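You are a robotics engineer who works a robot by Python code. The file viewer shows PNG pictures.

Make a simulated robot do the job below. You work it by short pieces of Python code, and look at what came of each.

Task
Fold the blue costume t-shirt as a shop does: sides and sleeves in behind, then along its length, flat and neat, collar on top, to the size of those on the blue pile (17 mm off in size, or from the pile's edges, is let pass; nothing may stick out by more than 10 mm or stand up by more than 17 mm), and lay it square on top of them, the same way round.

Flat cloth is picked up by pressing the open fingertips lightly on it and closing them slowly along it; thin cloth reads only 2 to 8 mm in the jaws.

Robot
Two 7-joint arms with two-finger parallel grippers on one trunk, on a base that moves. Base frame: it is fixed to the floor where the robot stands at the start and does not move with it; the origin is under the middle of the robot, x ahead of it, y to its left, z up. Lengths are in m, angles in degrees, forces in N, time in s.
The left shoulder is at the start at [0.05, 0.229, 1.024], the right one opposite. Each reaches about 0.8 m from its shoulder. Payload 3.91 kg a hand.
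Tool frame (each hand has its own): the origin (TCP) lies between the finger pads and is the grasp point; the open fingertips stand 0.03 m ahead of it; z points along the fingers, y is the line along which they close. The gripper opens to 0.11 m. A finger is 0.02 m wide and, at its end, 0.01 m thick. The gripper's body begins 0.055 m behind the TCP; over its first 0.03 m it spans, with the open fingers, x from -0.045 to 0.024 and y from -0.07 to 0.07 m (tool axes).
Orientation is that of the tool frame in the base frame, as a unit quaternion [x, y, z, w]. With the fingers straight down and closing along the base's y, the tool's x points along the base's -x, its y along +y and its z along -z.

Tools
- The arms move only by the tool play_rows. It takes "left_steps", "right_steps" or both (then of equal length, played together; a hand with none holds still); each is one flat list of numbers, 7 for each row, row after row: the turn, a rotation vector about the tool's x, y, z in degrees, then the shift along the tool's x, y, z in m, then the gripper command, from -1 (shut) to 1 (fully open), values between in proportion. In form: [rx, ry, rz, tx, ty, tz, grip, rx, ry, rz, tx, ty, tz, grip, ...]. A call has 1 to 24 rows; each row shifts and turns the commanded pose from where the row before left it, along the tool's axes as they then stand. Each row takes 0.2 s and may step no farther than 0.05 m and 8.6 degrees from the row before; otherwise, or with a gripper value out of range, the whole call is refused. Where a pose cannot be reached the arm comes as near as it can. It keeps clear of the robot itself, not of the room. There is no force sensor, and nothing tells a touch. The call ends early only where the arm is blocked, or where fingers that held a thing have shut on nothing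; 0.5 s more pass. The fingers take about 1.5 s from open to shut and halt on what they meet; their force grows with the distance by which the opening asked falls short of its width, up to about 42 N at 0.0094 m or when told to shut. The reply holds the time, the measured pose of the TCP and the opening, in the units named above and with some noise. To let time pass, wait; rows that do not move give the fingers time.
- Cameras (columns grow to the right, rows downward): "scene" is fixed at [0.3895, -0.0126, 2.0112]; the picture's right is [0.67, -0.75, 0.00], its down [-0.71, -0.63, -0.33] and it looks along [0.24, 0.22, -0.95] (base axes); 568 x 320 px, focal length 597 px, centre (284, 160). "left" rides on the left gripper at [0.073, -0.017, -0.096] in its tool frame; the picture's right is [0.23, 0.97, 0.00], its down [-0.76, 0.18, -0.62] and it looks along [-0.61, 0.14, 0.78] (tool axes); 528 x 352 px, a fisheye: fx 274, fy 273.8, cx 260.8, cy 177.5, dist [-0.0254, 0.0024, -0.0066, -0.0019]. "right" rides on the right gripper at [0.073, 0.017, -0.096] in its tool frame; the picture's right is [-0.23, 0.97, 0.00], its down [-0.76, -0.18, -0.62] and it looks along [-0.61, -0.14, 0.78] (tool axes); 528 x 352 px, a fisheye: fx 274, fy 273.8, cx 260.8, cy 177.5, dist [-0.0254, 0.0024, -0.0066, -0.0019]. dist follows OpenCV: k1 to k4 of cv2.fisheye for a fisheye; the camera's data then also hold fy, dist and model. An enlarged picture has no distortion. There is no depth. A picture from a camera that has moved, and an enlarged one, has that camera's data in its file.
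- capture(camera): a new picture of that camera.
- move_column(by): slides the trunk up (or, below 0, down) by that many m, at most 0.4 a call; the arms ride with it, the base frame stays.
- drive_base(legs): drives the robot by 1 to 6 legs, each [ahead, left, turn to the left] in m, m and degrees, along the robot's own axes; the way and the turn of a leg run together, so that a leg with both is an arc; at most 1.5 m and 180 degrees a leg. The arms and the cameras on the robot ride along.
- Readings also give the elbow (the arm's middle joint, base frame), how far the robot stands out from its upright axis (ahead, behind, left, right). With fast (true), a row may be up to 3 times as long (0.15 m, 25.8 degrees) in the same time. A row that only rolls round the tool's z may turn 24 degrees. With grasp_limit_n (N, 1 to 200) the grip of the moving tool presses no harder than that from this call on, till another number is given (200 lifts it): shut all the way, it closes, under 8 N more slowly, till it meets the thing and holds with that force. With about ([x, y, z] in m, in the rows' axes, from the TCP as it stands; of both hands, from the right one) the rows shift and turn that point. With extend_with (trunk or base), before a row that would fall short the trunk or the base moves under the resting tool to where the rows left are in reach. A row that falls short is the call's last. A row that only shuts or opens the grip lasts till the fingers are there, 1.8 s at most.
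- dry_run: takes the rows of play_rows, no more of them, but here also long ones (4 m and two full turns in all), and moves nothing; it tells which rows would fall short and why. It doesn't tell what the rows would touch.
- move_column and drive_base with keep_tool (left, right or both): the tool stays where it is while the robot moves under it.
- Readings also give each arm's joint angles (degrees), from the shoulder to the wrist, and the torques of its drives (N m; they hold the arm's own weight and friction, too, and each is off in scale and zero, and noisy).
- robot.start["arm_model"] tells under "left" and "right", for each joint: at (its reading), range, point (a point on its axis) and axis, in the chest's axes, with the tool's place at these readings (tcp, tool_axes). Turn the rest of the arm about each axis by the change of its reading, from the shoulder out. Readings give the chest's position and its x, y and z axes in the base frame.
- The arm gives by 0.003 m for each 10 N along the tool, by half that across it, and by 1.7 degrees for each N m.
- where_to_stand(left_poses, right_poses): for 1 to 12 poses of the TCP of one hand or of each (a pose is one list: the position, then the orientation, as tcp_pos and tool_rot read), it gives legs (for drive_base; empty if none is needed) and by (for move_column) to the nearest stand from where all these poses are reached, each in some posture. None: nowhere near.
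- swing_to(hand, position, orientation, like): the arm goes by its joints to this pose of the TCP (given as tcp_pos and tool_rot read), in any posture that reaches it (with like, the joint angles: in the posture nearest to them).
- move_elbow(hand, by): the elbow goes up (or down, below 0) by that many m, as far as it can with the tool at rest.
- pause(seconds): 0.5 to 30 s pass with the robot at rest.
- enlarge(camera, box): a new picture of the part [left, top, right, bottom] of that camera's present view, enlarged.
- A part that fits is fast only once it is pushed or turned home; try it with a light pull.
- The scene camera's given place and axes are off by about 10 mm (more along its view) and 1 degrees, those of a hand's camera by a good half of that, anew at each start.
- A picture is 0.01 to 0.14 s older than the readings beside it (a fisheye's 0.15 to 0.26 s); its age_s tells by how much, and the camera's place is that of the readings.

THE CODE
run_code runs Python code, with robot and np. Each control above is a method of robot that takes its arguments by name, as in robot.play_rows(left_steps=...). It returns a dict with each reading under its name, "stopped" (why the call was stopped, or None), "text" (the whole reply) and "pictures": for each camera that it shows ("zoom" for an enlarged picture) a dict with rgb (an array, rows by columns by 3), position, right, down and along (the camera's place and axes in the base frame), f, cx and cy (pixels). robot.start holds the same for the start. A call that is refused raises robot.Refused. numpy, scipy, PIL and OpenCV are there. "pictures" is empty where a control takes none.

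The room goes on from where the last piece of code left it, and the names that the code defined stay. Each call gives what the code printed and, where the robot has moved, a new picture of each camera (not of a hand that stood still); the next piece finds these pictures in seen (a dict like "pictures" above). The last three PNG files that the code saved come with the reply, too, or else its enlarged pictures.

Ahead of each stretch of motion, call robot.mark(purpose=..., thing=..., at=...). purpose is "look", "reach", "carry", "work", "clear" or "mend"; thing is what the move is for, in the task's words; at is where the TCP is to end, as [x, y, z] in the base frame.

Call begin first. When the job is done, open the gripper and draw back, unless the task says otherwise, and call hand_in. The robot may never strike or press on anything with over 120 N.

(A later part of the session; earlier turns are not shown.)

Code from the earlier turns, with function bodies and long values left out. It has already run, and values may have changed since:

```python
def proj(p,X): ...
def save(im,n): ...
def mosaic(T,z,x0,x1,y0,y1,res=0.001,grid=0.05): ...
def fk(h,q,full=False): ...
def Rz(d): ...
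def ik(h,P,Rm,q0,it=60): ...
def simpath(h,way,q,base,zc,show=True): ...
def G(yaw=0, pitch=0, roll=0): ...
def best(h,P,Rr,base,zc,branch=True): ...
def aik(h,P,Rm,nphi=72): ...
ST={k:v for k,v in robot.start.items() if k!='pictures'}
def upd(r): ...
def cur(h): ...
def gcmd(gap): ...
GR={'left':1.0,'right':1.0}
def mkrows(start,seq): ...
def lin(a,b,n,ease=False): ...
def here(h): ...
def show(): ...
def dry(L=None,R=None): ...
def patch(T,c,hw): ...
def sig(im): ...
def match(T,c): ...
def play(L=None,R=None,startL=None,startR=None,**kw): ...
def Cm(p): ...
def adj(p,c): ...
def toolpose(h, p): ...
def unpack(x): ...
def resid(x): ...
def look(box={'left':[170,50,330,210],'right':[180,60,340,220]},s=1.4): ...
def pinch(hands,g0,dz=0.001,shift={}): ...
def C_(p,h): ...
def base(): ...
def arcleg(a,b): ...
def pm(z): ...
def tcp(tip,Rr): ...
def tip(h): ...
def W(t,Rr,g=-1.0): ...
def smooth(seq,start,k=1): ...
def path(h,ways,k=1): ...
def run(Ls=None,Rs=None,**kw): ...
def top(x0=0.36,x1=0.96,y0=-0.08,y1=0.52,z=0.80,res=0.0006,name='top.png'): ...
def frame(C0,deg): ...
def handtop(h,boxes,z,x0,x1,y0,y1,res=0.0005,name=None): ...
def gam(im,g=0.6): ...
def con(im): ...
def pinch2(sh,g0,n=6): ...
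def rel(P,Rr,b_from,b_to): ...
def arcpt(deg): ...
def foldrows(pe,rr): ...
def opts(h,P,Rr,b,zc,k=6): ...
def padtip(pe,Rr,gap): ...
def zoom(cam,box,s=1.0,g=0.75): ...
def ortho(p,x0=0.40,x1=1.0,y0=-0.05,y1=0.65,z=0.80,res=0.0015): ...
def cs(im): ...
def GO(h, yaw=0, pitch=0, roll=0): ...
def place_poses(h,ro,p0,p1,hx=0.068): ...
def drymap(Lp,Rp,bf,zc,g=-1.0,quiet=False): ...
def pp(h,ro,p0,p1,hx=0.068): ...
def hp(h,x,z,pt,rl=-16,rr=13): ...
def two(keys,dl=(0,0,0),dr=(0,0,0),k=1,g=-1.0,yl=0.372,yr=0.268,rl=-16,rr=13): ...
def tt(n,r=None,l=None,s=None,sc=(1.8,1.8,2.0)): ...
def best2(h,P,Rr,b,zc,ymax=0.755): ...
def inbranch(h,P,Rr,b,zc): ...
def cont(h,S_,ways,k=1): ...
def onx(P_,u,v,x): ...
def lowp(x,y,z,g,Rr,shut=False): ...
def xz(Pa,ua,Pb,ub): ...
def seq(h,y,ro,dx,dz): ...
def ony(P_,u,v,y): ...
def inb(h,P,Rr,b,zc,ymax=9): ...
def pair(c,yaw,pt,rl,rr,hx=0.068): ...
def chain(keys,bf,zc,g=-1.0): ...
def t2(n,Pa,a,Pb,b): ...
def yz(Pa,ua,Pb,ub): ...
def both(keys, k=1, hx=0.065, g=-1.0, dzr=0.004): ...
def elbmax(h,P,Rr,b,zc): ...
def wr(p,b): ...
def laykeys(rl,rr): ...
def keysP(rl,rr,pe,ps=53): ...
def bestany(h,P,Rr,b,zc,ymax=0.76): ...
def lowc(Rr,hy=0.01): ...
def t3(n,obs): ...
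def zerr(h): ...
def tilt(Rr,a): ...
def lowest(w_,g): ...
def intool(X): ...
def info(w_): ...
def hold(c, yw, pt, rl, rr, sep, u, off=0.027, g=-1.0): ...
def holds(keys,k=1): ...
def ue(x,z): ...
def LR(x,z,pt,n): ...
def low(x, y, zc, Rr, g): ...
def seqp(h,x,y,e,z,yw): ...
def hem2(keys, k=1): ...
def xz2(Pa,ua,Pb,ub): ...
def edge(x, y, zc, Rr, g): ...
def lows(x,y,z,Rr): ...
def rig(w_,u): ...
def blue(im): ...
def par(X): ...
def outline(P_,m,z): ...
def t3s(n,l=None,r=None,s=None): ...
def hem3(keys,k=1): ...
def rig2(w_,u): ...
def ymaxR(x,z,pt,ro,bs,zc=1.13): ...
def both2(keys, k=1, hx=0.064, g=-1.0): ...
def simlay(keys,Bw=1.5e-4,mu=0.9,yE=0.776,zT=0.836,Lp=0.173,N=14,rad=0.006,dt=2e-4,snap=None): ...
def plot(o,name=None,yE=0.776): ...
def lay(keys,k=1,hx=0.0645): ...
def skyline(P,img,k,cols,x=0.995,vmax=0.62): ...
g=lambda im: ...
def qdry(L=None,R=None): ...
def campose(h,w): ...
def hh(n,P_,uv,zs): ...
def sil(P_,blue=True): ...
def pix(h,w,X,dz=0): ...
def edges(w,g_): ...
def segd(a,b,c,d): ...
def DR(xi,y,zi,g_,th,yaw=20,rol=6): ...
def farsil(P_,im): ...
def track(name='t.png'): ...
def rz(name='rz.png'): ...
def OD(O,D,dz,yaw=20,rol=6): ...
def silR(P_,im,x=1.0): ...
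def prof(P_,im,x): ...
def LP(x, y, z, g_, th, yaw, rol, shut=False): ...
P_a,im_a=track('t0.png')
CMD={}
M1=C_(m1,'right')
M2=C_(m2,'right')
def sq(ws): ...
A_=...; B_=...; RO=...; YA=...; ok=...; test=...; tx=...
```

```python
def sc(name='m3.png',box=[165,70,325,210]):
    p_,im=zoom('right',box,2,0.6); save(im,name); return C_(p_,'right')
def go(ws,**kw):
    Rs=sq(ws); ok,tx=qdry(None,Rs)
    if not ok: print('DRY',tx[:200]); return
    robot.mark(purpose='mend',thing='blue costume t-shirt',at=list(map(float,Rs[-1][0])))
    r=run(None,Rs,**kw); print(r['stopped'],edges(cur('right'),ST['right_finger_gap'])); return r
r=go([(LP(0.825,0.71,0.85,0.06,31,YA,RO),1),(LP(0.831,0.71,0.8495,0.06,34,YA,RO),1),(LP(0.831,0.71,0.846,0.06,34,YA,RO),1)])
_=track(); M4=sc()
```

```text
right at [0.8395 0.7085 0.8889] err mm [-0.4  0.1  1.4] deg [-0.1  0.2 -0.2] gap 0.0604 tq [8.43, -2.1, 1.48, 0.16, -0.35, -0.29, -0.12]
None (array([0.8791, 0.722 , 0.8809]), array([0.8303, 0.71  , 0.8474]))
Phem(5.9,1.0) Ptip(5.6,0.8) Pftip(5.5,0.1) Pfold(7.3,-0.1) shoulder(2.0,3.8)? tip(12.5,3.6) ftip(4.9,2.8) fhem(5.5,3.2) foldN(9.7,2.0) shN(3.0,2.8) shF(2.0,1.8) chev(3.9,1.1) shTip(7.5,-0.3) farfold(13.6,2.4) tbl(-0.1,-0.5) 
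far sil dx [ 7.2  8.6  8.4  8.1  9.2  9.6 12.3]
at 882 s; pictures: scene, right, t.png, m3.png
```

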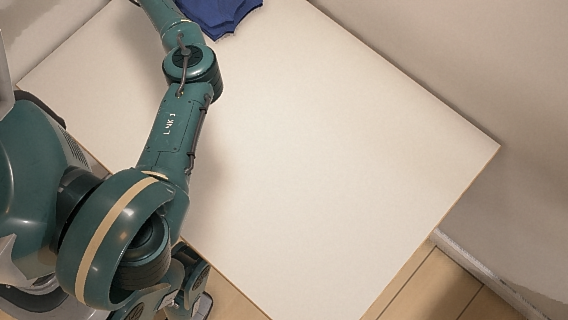

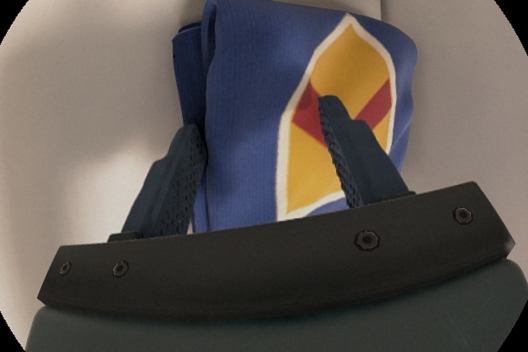

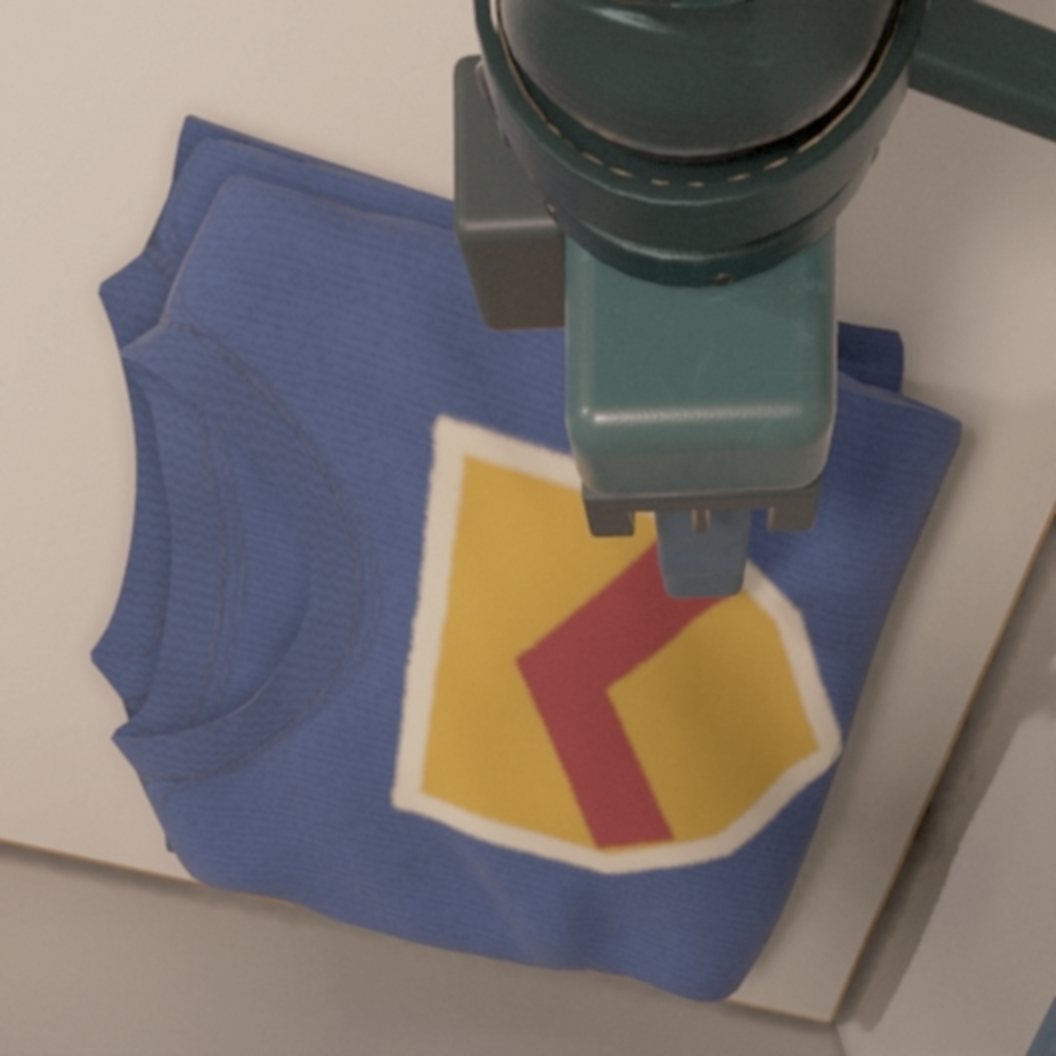

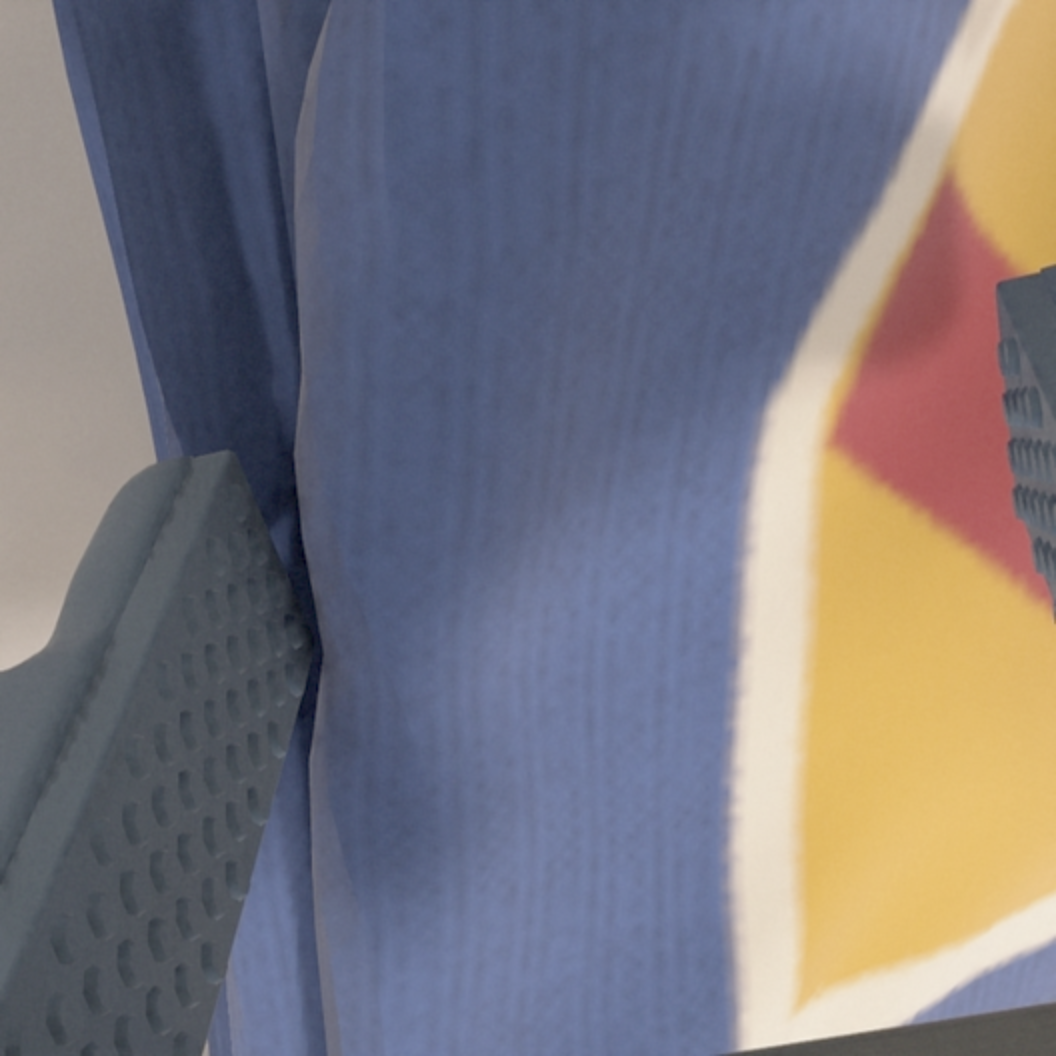

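```python
r=go([(LP(0.831,0.71,0.8435,0.06,34,YA,RO),1)])
_=track(); M4=sc()
```

```text
right at [0.8395 0.7084 0.8879] err mm [-0.4 -0.   2.9] deg [-0.   0.1 -0.2] gap 0.06 tq [7.97, -2.33, 1.49, -0.21, -0.21, -0.16, -0.19]
None (array([0.8789, 0.7218, 0.8799]), array([0.8306, 0.71  , 0.8464]))
Phem(5.3,0.8) Ptip(5.1,0.9) Pftip(4.8,0.2) Pfold(6.6,0.1) shoulder(1.6,3.7)? tip(12.0,3.7) ftip(4.3,2.6) fhem(5.1,3.3) foldN(9.2,2.2) shN(2.3,2.9) shF(1.6,1.9) chev(3.5,1.2) shTip(6.8,-0.2) farfold(13.4,1.9) tbl(-0.1,-0.0) 
far sil dx [ 6.8  8.3  8.1  7.7  8.5  9.2 12. ]
at 882 s; pictures: scene, t.png, m3.png
```

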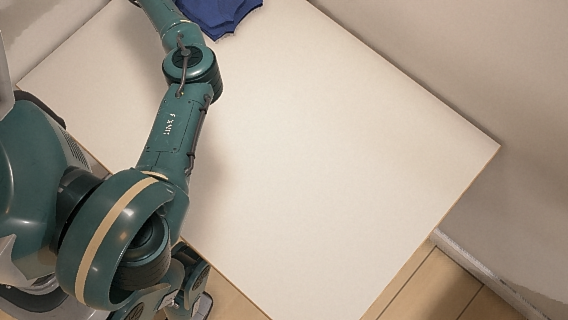

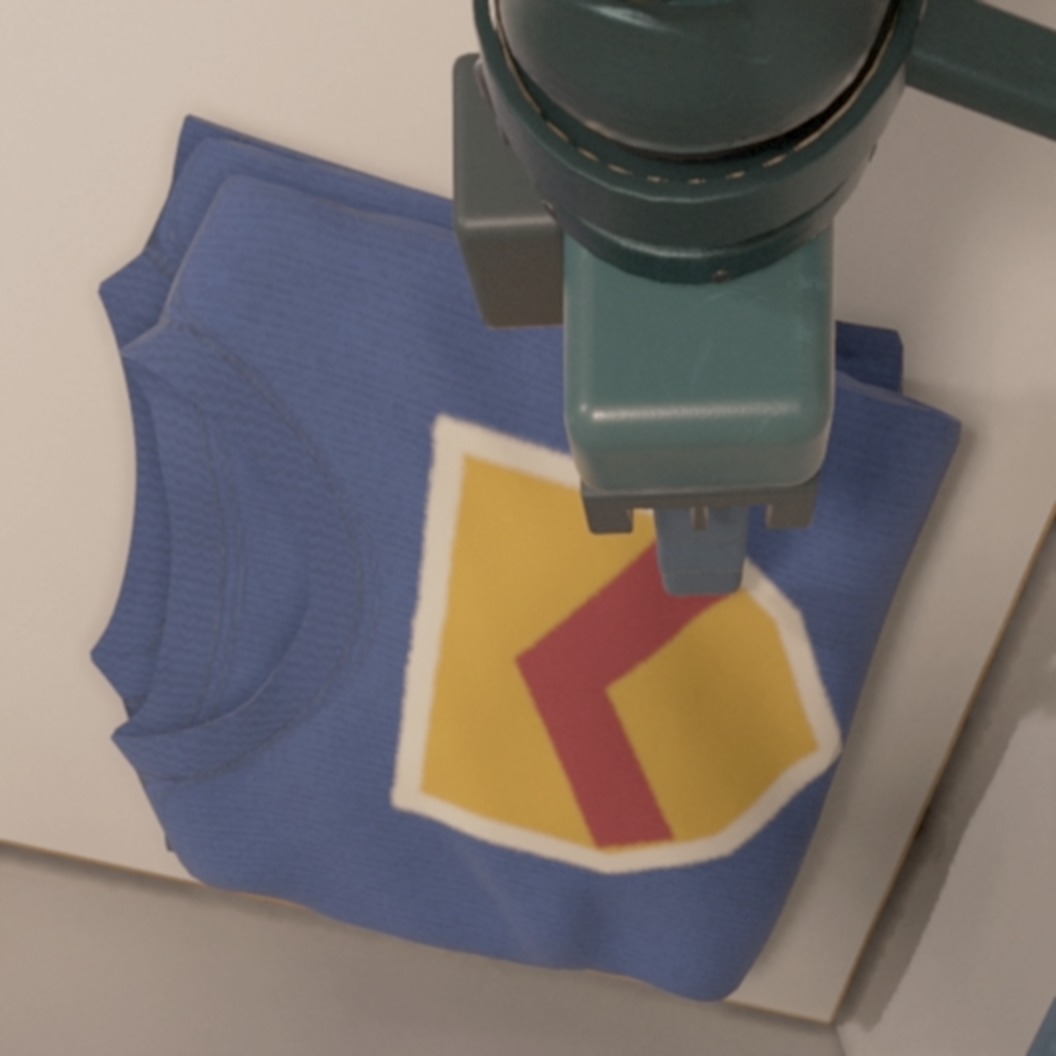

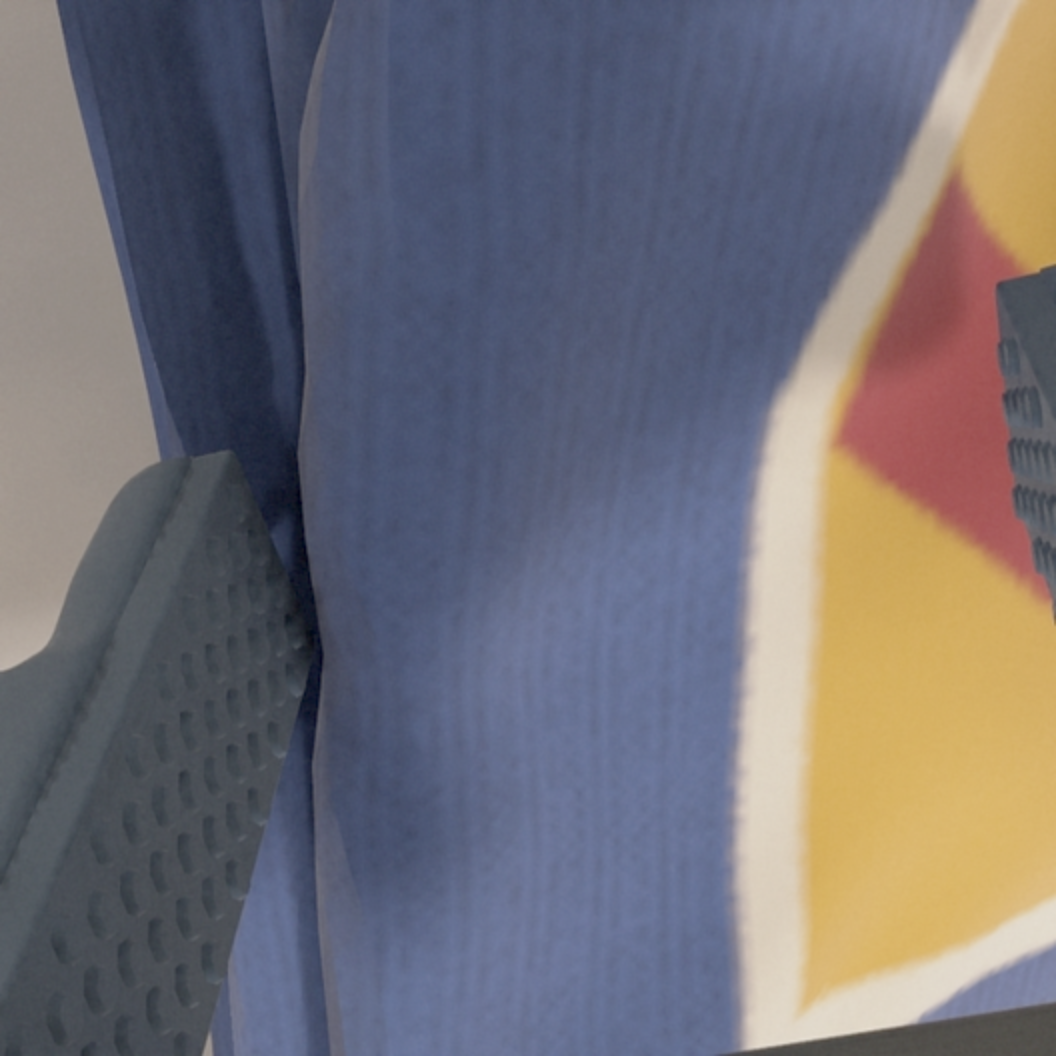

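```python
r=go([(LP(0.8315,0.71,0.8455,0.045,29,YA,RO),1),(LP(0.836,0.711,0.8455,0.045,29,YA,RO),1),(LP(0.838,0.711,0.852,0.045,36,YA,RO),1),(LP(0.839,0.711,0.854,0.045,44,YA,RO),1)])
_=track(); M4=sc(box=[150,30,330,210])
```

```text
right at [0.8353 0.707  0.891 ] err mm [-0.2  0.6 -0. ] deg [-0.  -0.2 -0.3] gap 0.0452 tq [9.06, -2.76, 2.68, -0.23, -0.51, -0.17, -0.26]
None (array([0.8703, 0.7193, 0.8854]), array([0.8389, 0.7116, 0.8539]))
Phem(6.3,1.5) Ptip(6.1,1.1) Pftip(6.1,-0.2) Pfold(8.9,1.2) shoulder(3.0,4.1)? tip(12.4,3.6) ftip(6.3,1.9) fhem(7.7,2.7) foldN(11.6,3.8) shN(4.7,3.4) shF(3.9,1.8) chev(6.1,1.6) shTip(9.6,1.4) farfold(15.8,2.7) tbl(-0.5,0.1) 
far sil dx [ 9.2 11.  10.8 10.9 11.3 12.8 14.8]
at 884 s; pictures: scene, right, t.png, m3.png
```

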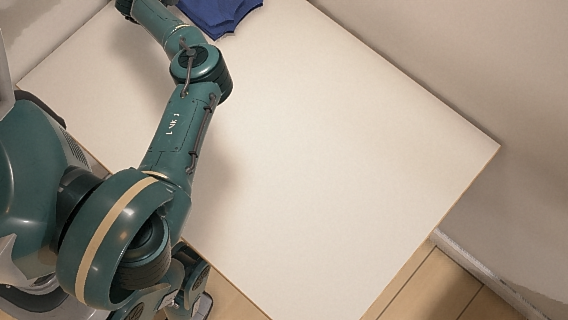

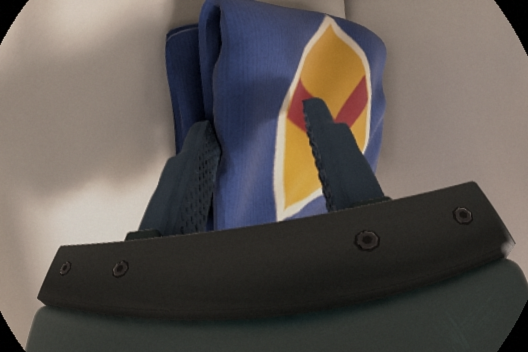

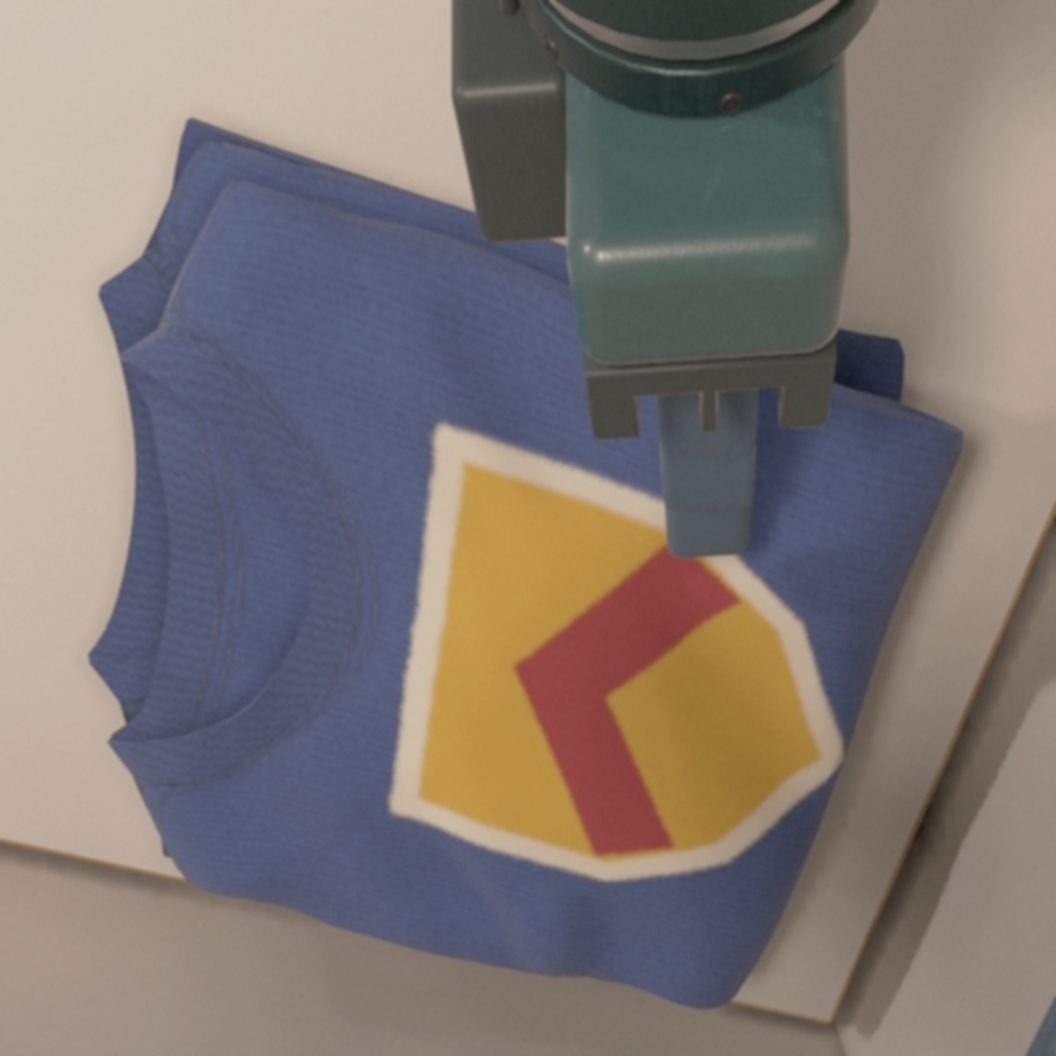

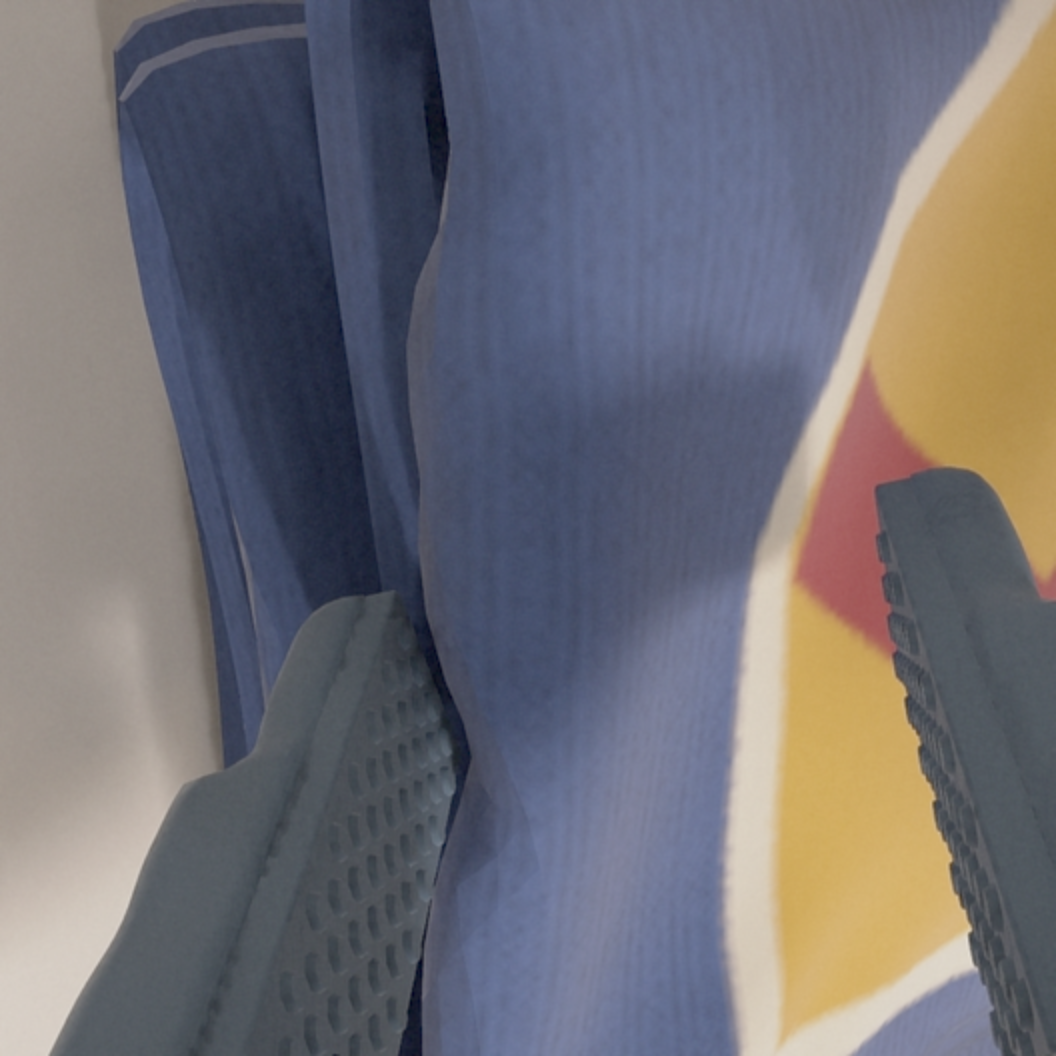

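```python
r=go([(LP(0.839,0.712,0.8545,0.04,52,YA,RO),2),(LP(0.842,0.713,0.8545,0.036,59,YA,RO),1),(LP(0.848,0.714,0.855,0.036,60,YA,RO),1)])
_=track(); M4=sc(box=[150,30,330,210])
```

```text
right at [0.8321 0.7054 0.885 ] err mm [-0.5 -1.  -0.5] deg [-0.1 -0.   0.3] gap 0.0357 tq [8.81, -2.42, 2.12, -0.03, -0.84, 0.24, -0.13]
None (array([0.8648, 0.7175, 0.8856]), array([0.8476, 0.7131, 0.8547]))
Phem(6.2,1.7) Ptip(6.1,1.0) Pftip(6.0,-0.3) Pfold(9.2,1.8) shoulder(3.2,4.3)? tip(12.5,3.8) ftip(6.6,1.8) fhem(7.6,2.5) foldN(11.6,3.3) shN(5.0,3.6) shF(4.2,1.7) chev(6.2,1.8) shTip(9.4,1.8) farfold(16.1,2.9) tbl(-0.6,0.2) 
far sil dx [ 9.4 11.6 11.1 11.2 11.5 13.4 15.1]
at 886 s; pictures: scene, right, t.png, m3.png
```

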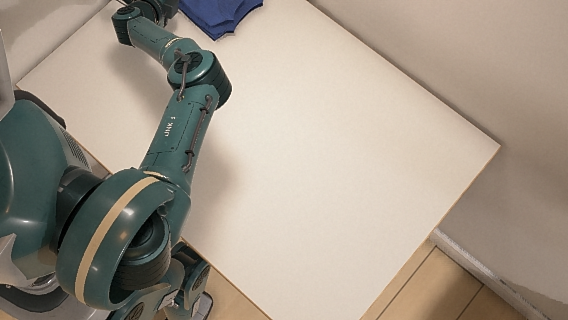

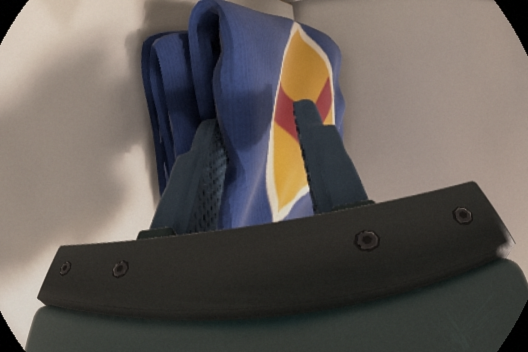

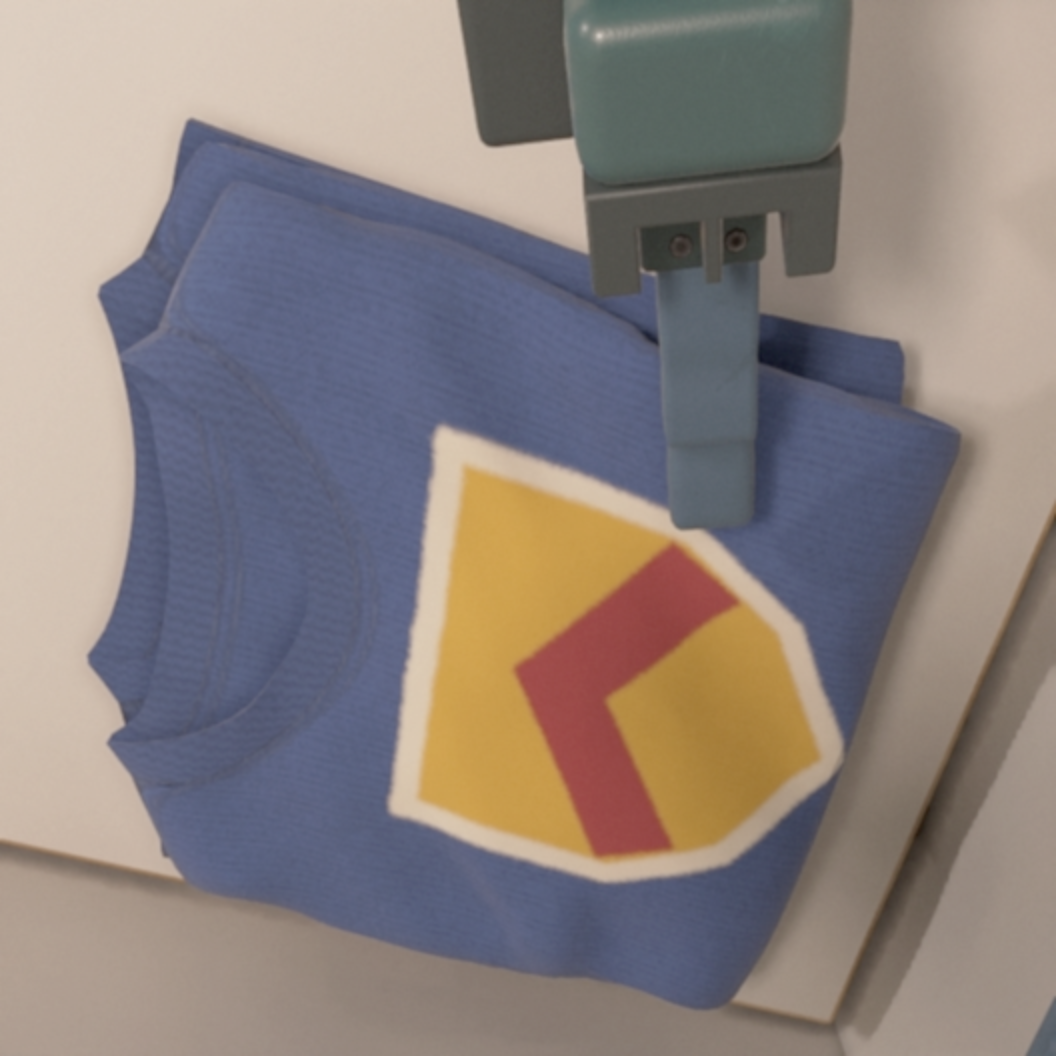

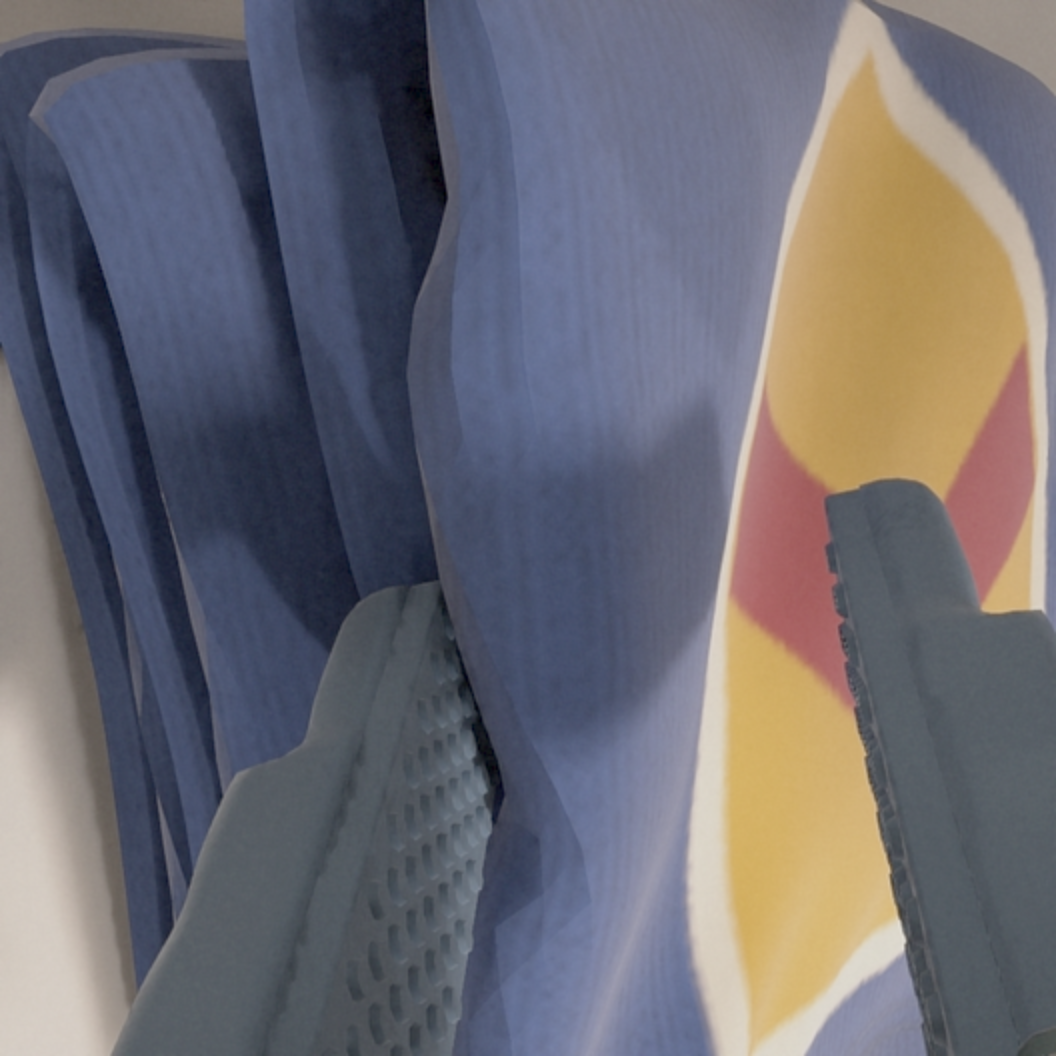

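```python
P_c,im_c=track()
for uv in [(400,228),(560,295),(655,345),(762,366),(850,392),(958,432)]: hh('chest edge',P_c,uv,[0.856])
hh('upper finger end',P_c,(712,527),[0.888])
w_=cur('right'); n_=w_[1].apply([0,1,0]); n_=n_ if n_[2]>0 else -n_; xx=w_[1].apply([1,0,0]); zz=w_[1].apply([0,0,1]); t_=w_[0]+0.03*zz
for back in (0,0.005,0.01,0.015):
    print(back,[(proj(M4,t_-n_*0.0178+a*xx-back*zz)*2).round() for a in(0.009,-0.009)], (t_-n_*0.0178-back*zz).round(4))
M5=sc(box=[185,100,265,180])
```

```text
Phem(6.2,1.7) Ptip(6.1,1.0) Pftip(6.0,-0.3) Pfold(9.2,1.8) shoulder(3.2,4.3)? tip(12.5,3.8) ftip(6.6,1.8) fhem(7.6,2.5) foldN(11.6,3.3) shN(5.0,3.6) shF(4.2,1.7) chev(6.2,1.8) shTip(9.7,1.9) farfold(16.1,2.9) tbl(-0.6,0.2) 
far sil dx [ 9.4 11.6 11.1 10.8 11.5 13.4 15.1]
chest edge [[0.8279, 0.6308, 0.856]]
chest edge [[0.8314, 0.6722, 0.856]]
chest edge [[0.8357, 0.6986, 0.856]]
chest edge [[0.8331, 0.727, 0.856]]
chest edge [[0.8328, 0.7515, 0.856]]
chest edge [[0.8342, 0.7832, 0.856]]
upper finger end [[0.867, 0.7211, 0.888]]
0 [array([456., 579.]), array([510., 733.])] [0.8476 0.7131 0.8547]
0.005 [array([449., 602.]), array([506., 760.])] [0.8436 0.7114 0.8572]
0.01 [array([442., 628.]), array([501., 788.])] [0.8396 0.7098 0.8597]
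0.015 [array([435., 655.]), array([496., 817.])] [0.8355 0.7081 0.8621]
at 886 s; pictures: t.png, m3.png
```

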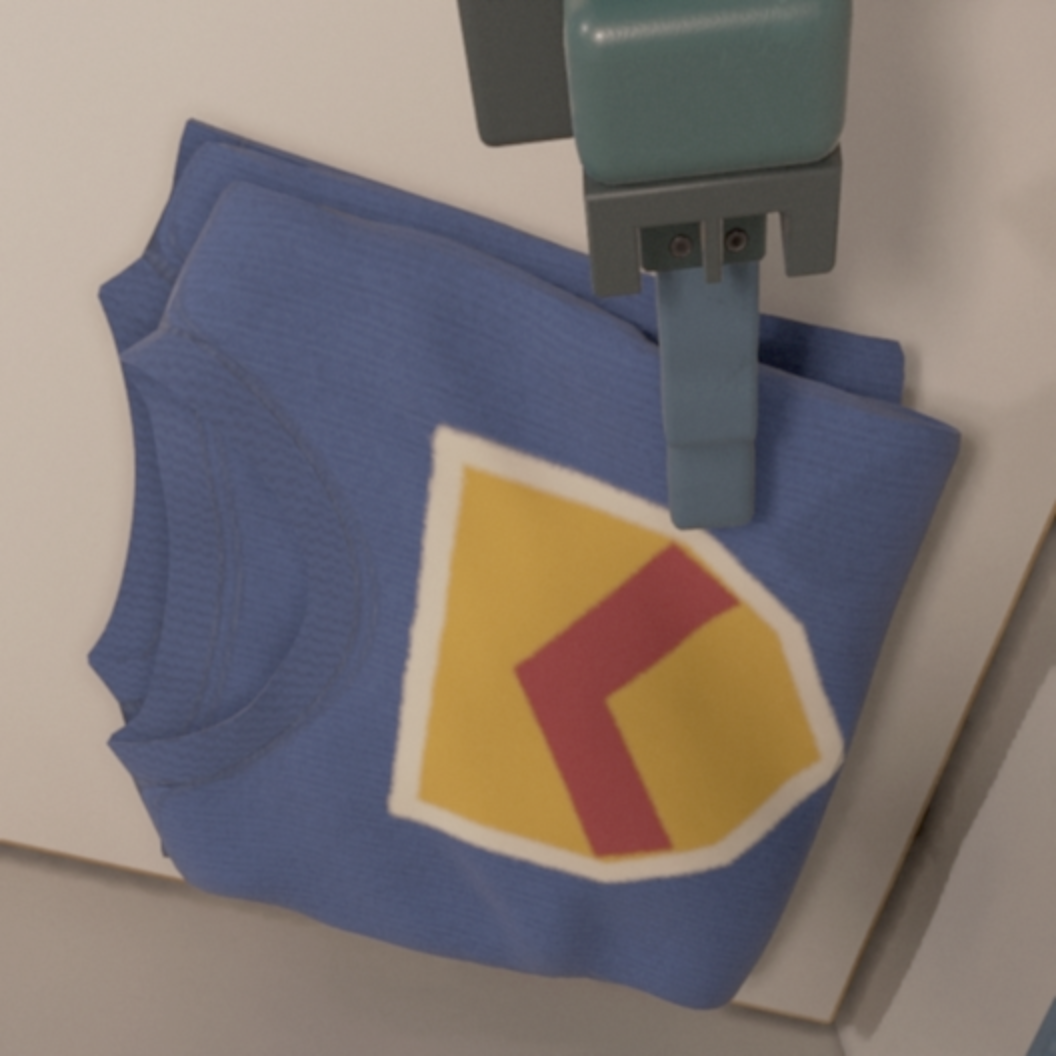

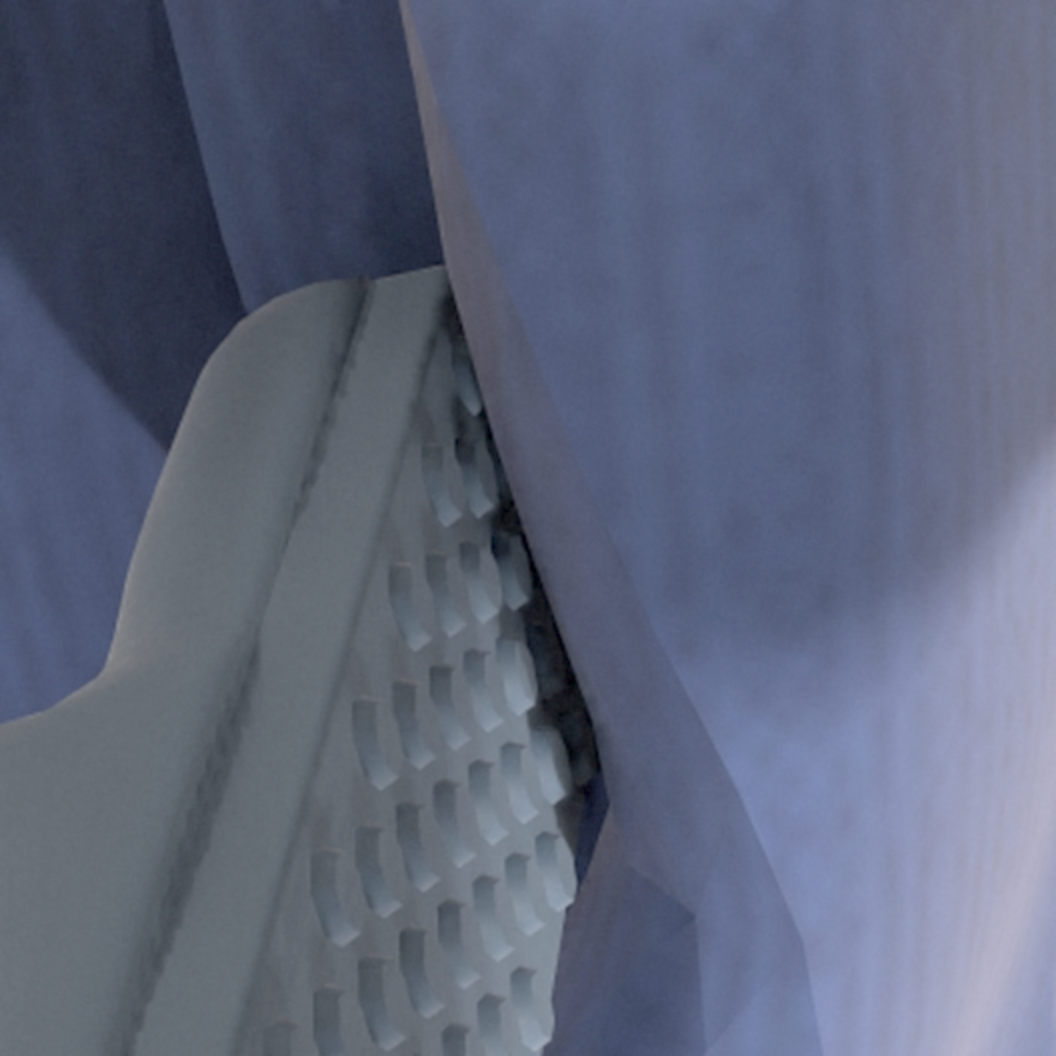

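```python
r=go([(LP(0.853,0.715,0.8555,0.03,60,YA,RO),1),(LP(0.853,0.715,0.8555,0.02,60,YA,RO),1),(LP(0.853,0.715,0.8555,0.012,60,YA,RO),1),(LP(0.853,0.715,0.8555,0.006,60,YA,RO,True),1),(LP(0.853,0.715,0.8555,0.006,60,YA,RO,True),1)])
P_d,im_d=track(); M4=sc(box=[150,30,330,210])
```

```text
right at [0.8301 0.7057 0.8726] err mm [-0.2  0.1 -0.4] deg [-0.  -0.1  0.1] gap 0.0046 tq [8.76, -3.35, 2.03, -0.5, -0.57, 0.09, -0.16]
None (array([0.8554, 0.7158, 0.8597]), array([0.8531, 0.7152, 0.8558]))
Phem(6.3,1.6) Ptip(6.0,1.2) Pftip(6.1,-0.4) Pfold(9.2,1.7) shoulder(2.0,5.8)? tip(12.6,3.7) ftip(6.2,2.0) fhem(7.7,2.4) foldN(10.6,0.7) shN(4.1,3.6) shF(3.8,1.8) chev(5.0,2.3) shTip(8.5,-3.2) farfold(16.4,3.6) tbl(-0.5,0.2) 
far sil dx [ 9.4 11.6 11.1 11.2 11.6 13.1 15.1]
at 887 s; pictures: scene, right, t.png, m3.png
```

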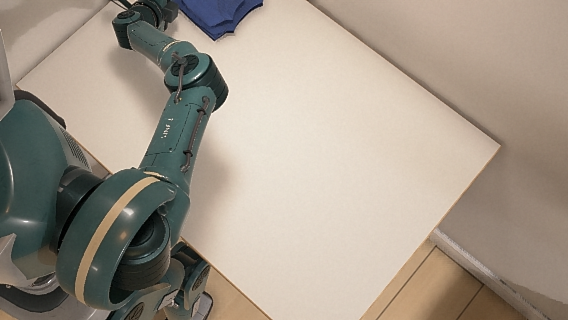

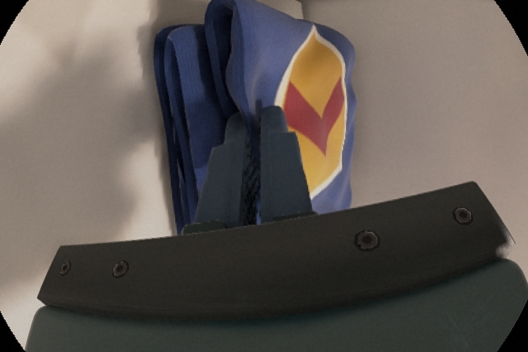

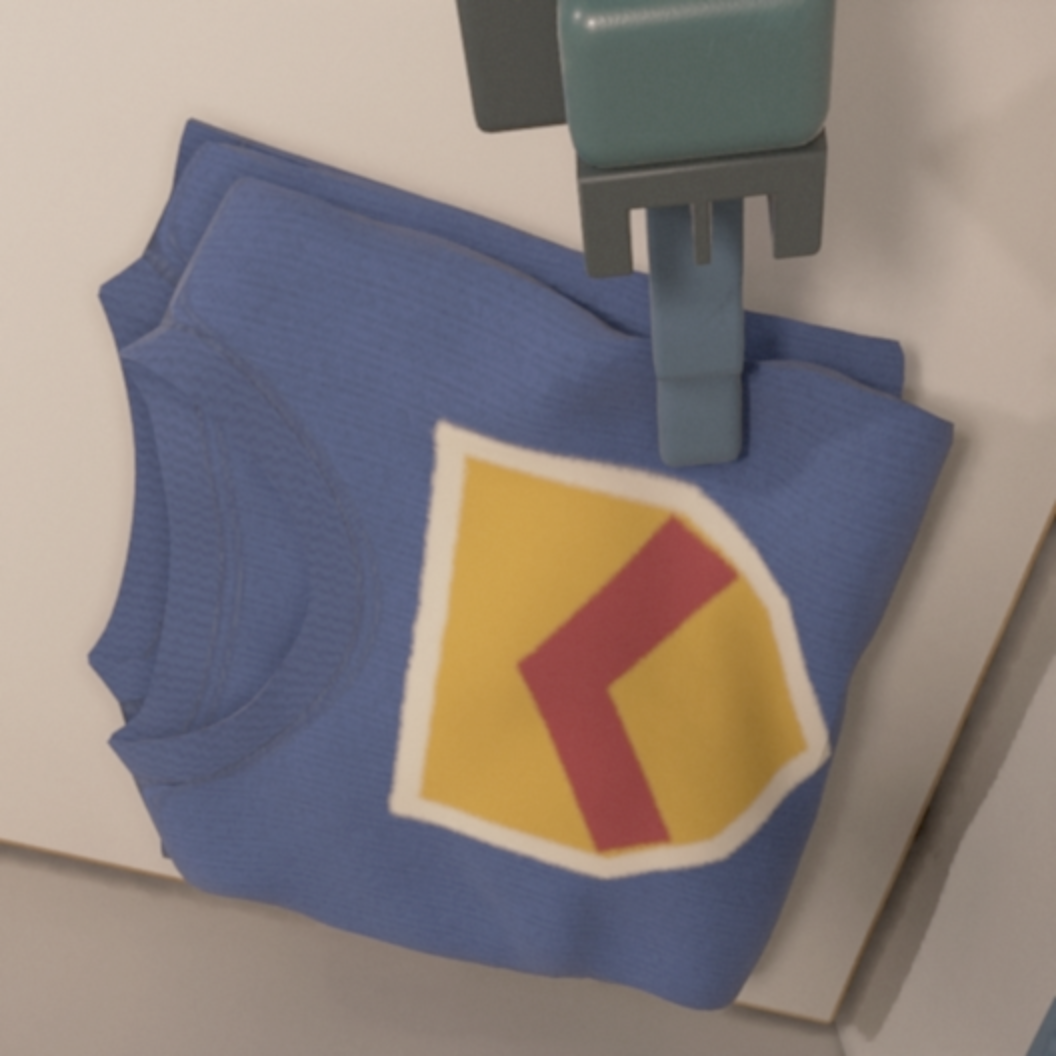

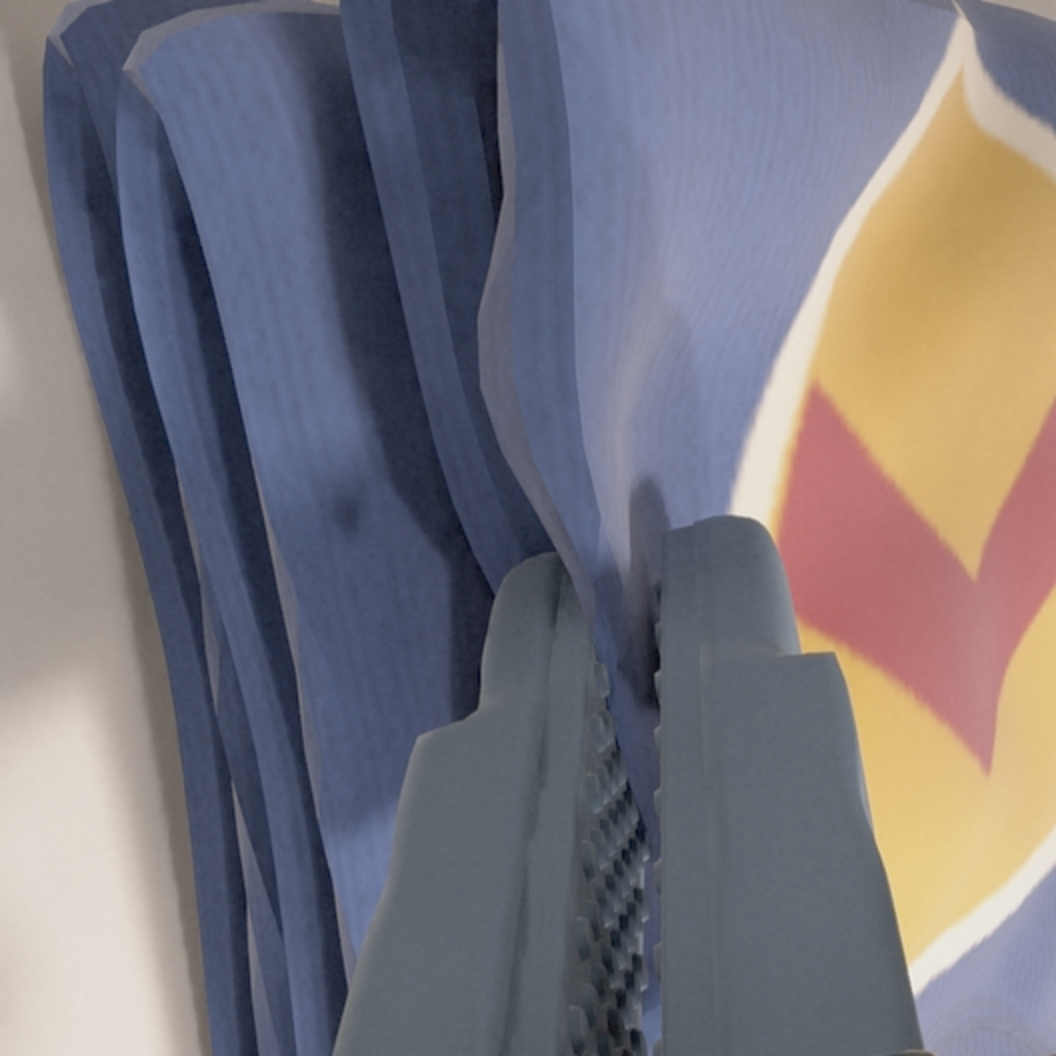

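```python
def GP(x,y,z,th=62): return LP(x,y,z,0.0046,th,YA,RO,True)
r=go([(GP(0.852,0.715,0.866),1),(GP(0.848,0.714,0.875),1),(GP(0.843,0.713,0.877),1)])
P_d,im_d=track(); M4=sc(box=[150,10,380,210])
```

```text
right at [0.819  0.7031 0.8928] err mm [-0.4 -0.3 -0.2] deg [-0.4  0.1  0.1] gap 0.0046 tq [8.54, -2.66, 2.86, -1.02, -0.62, 0.17, -0.23]
None (array([0.8446, 0.7132, 0.8807]), array([0.8425, 0.7127, 0.8767]))
Phem(6.3,1.7) Ptip(6.1,1.2) Pftip(6.2,-0.4) Pfold(9.2,1.8) shoulder(-0.3,4.6)? tip(12.4,3.7) ftip(0.6,3.2) fhem(7.5,3.4) foldN(3.7,-4.7) shN(-2.9,0.4) shF(-4.5,3.2) chev(-4.3,1.9) shTip(1.1,-8.4) farfold(10.1,6.0)? tbl(0.0,0.0) 
far sil dx [ 6.6 10.6  8.2  7.9  8.6  7.5  9.8]
at 888 s; pictures: scene, right, t.png, m3.png
```

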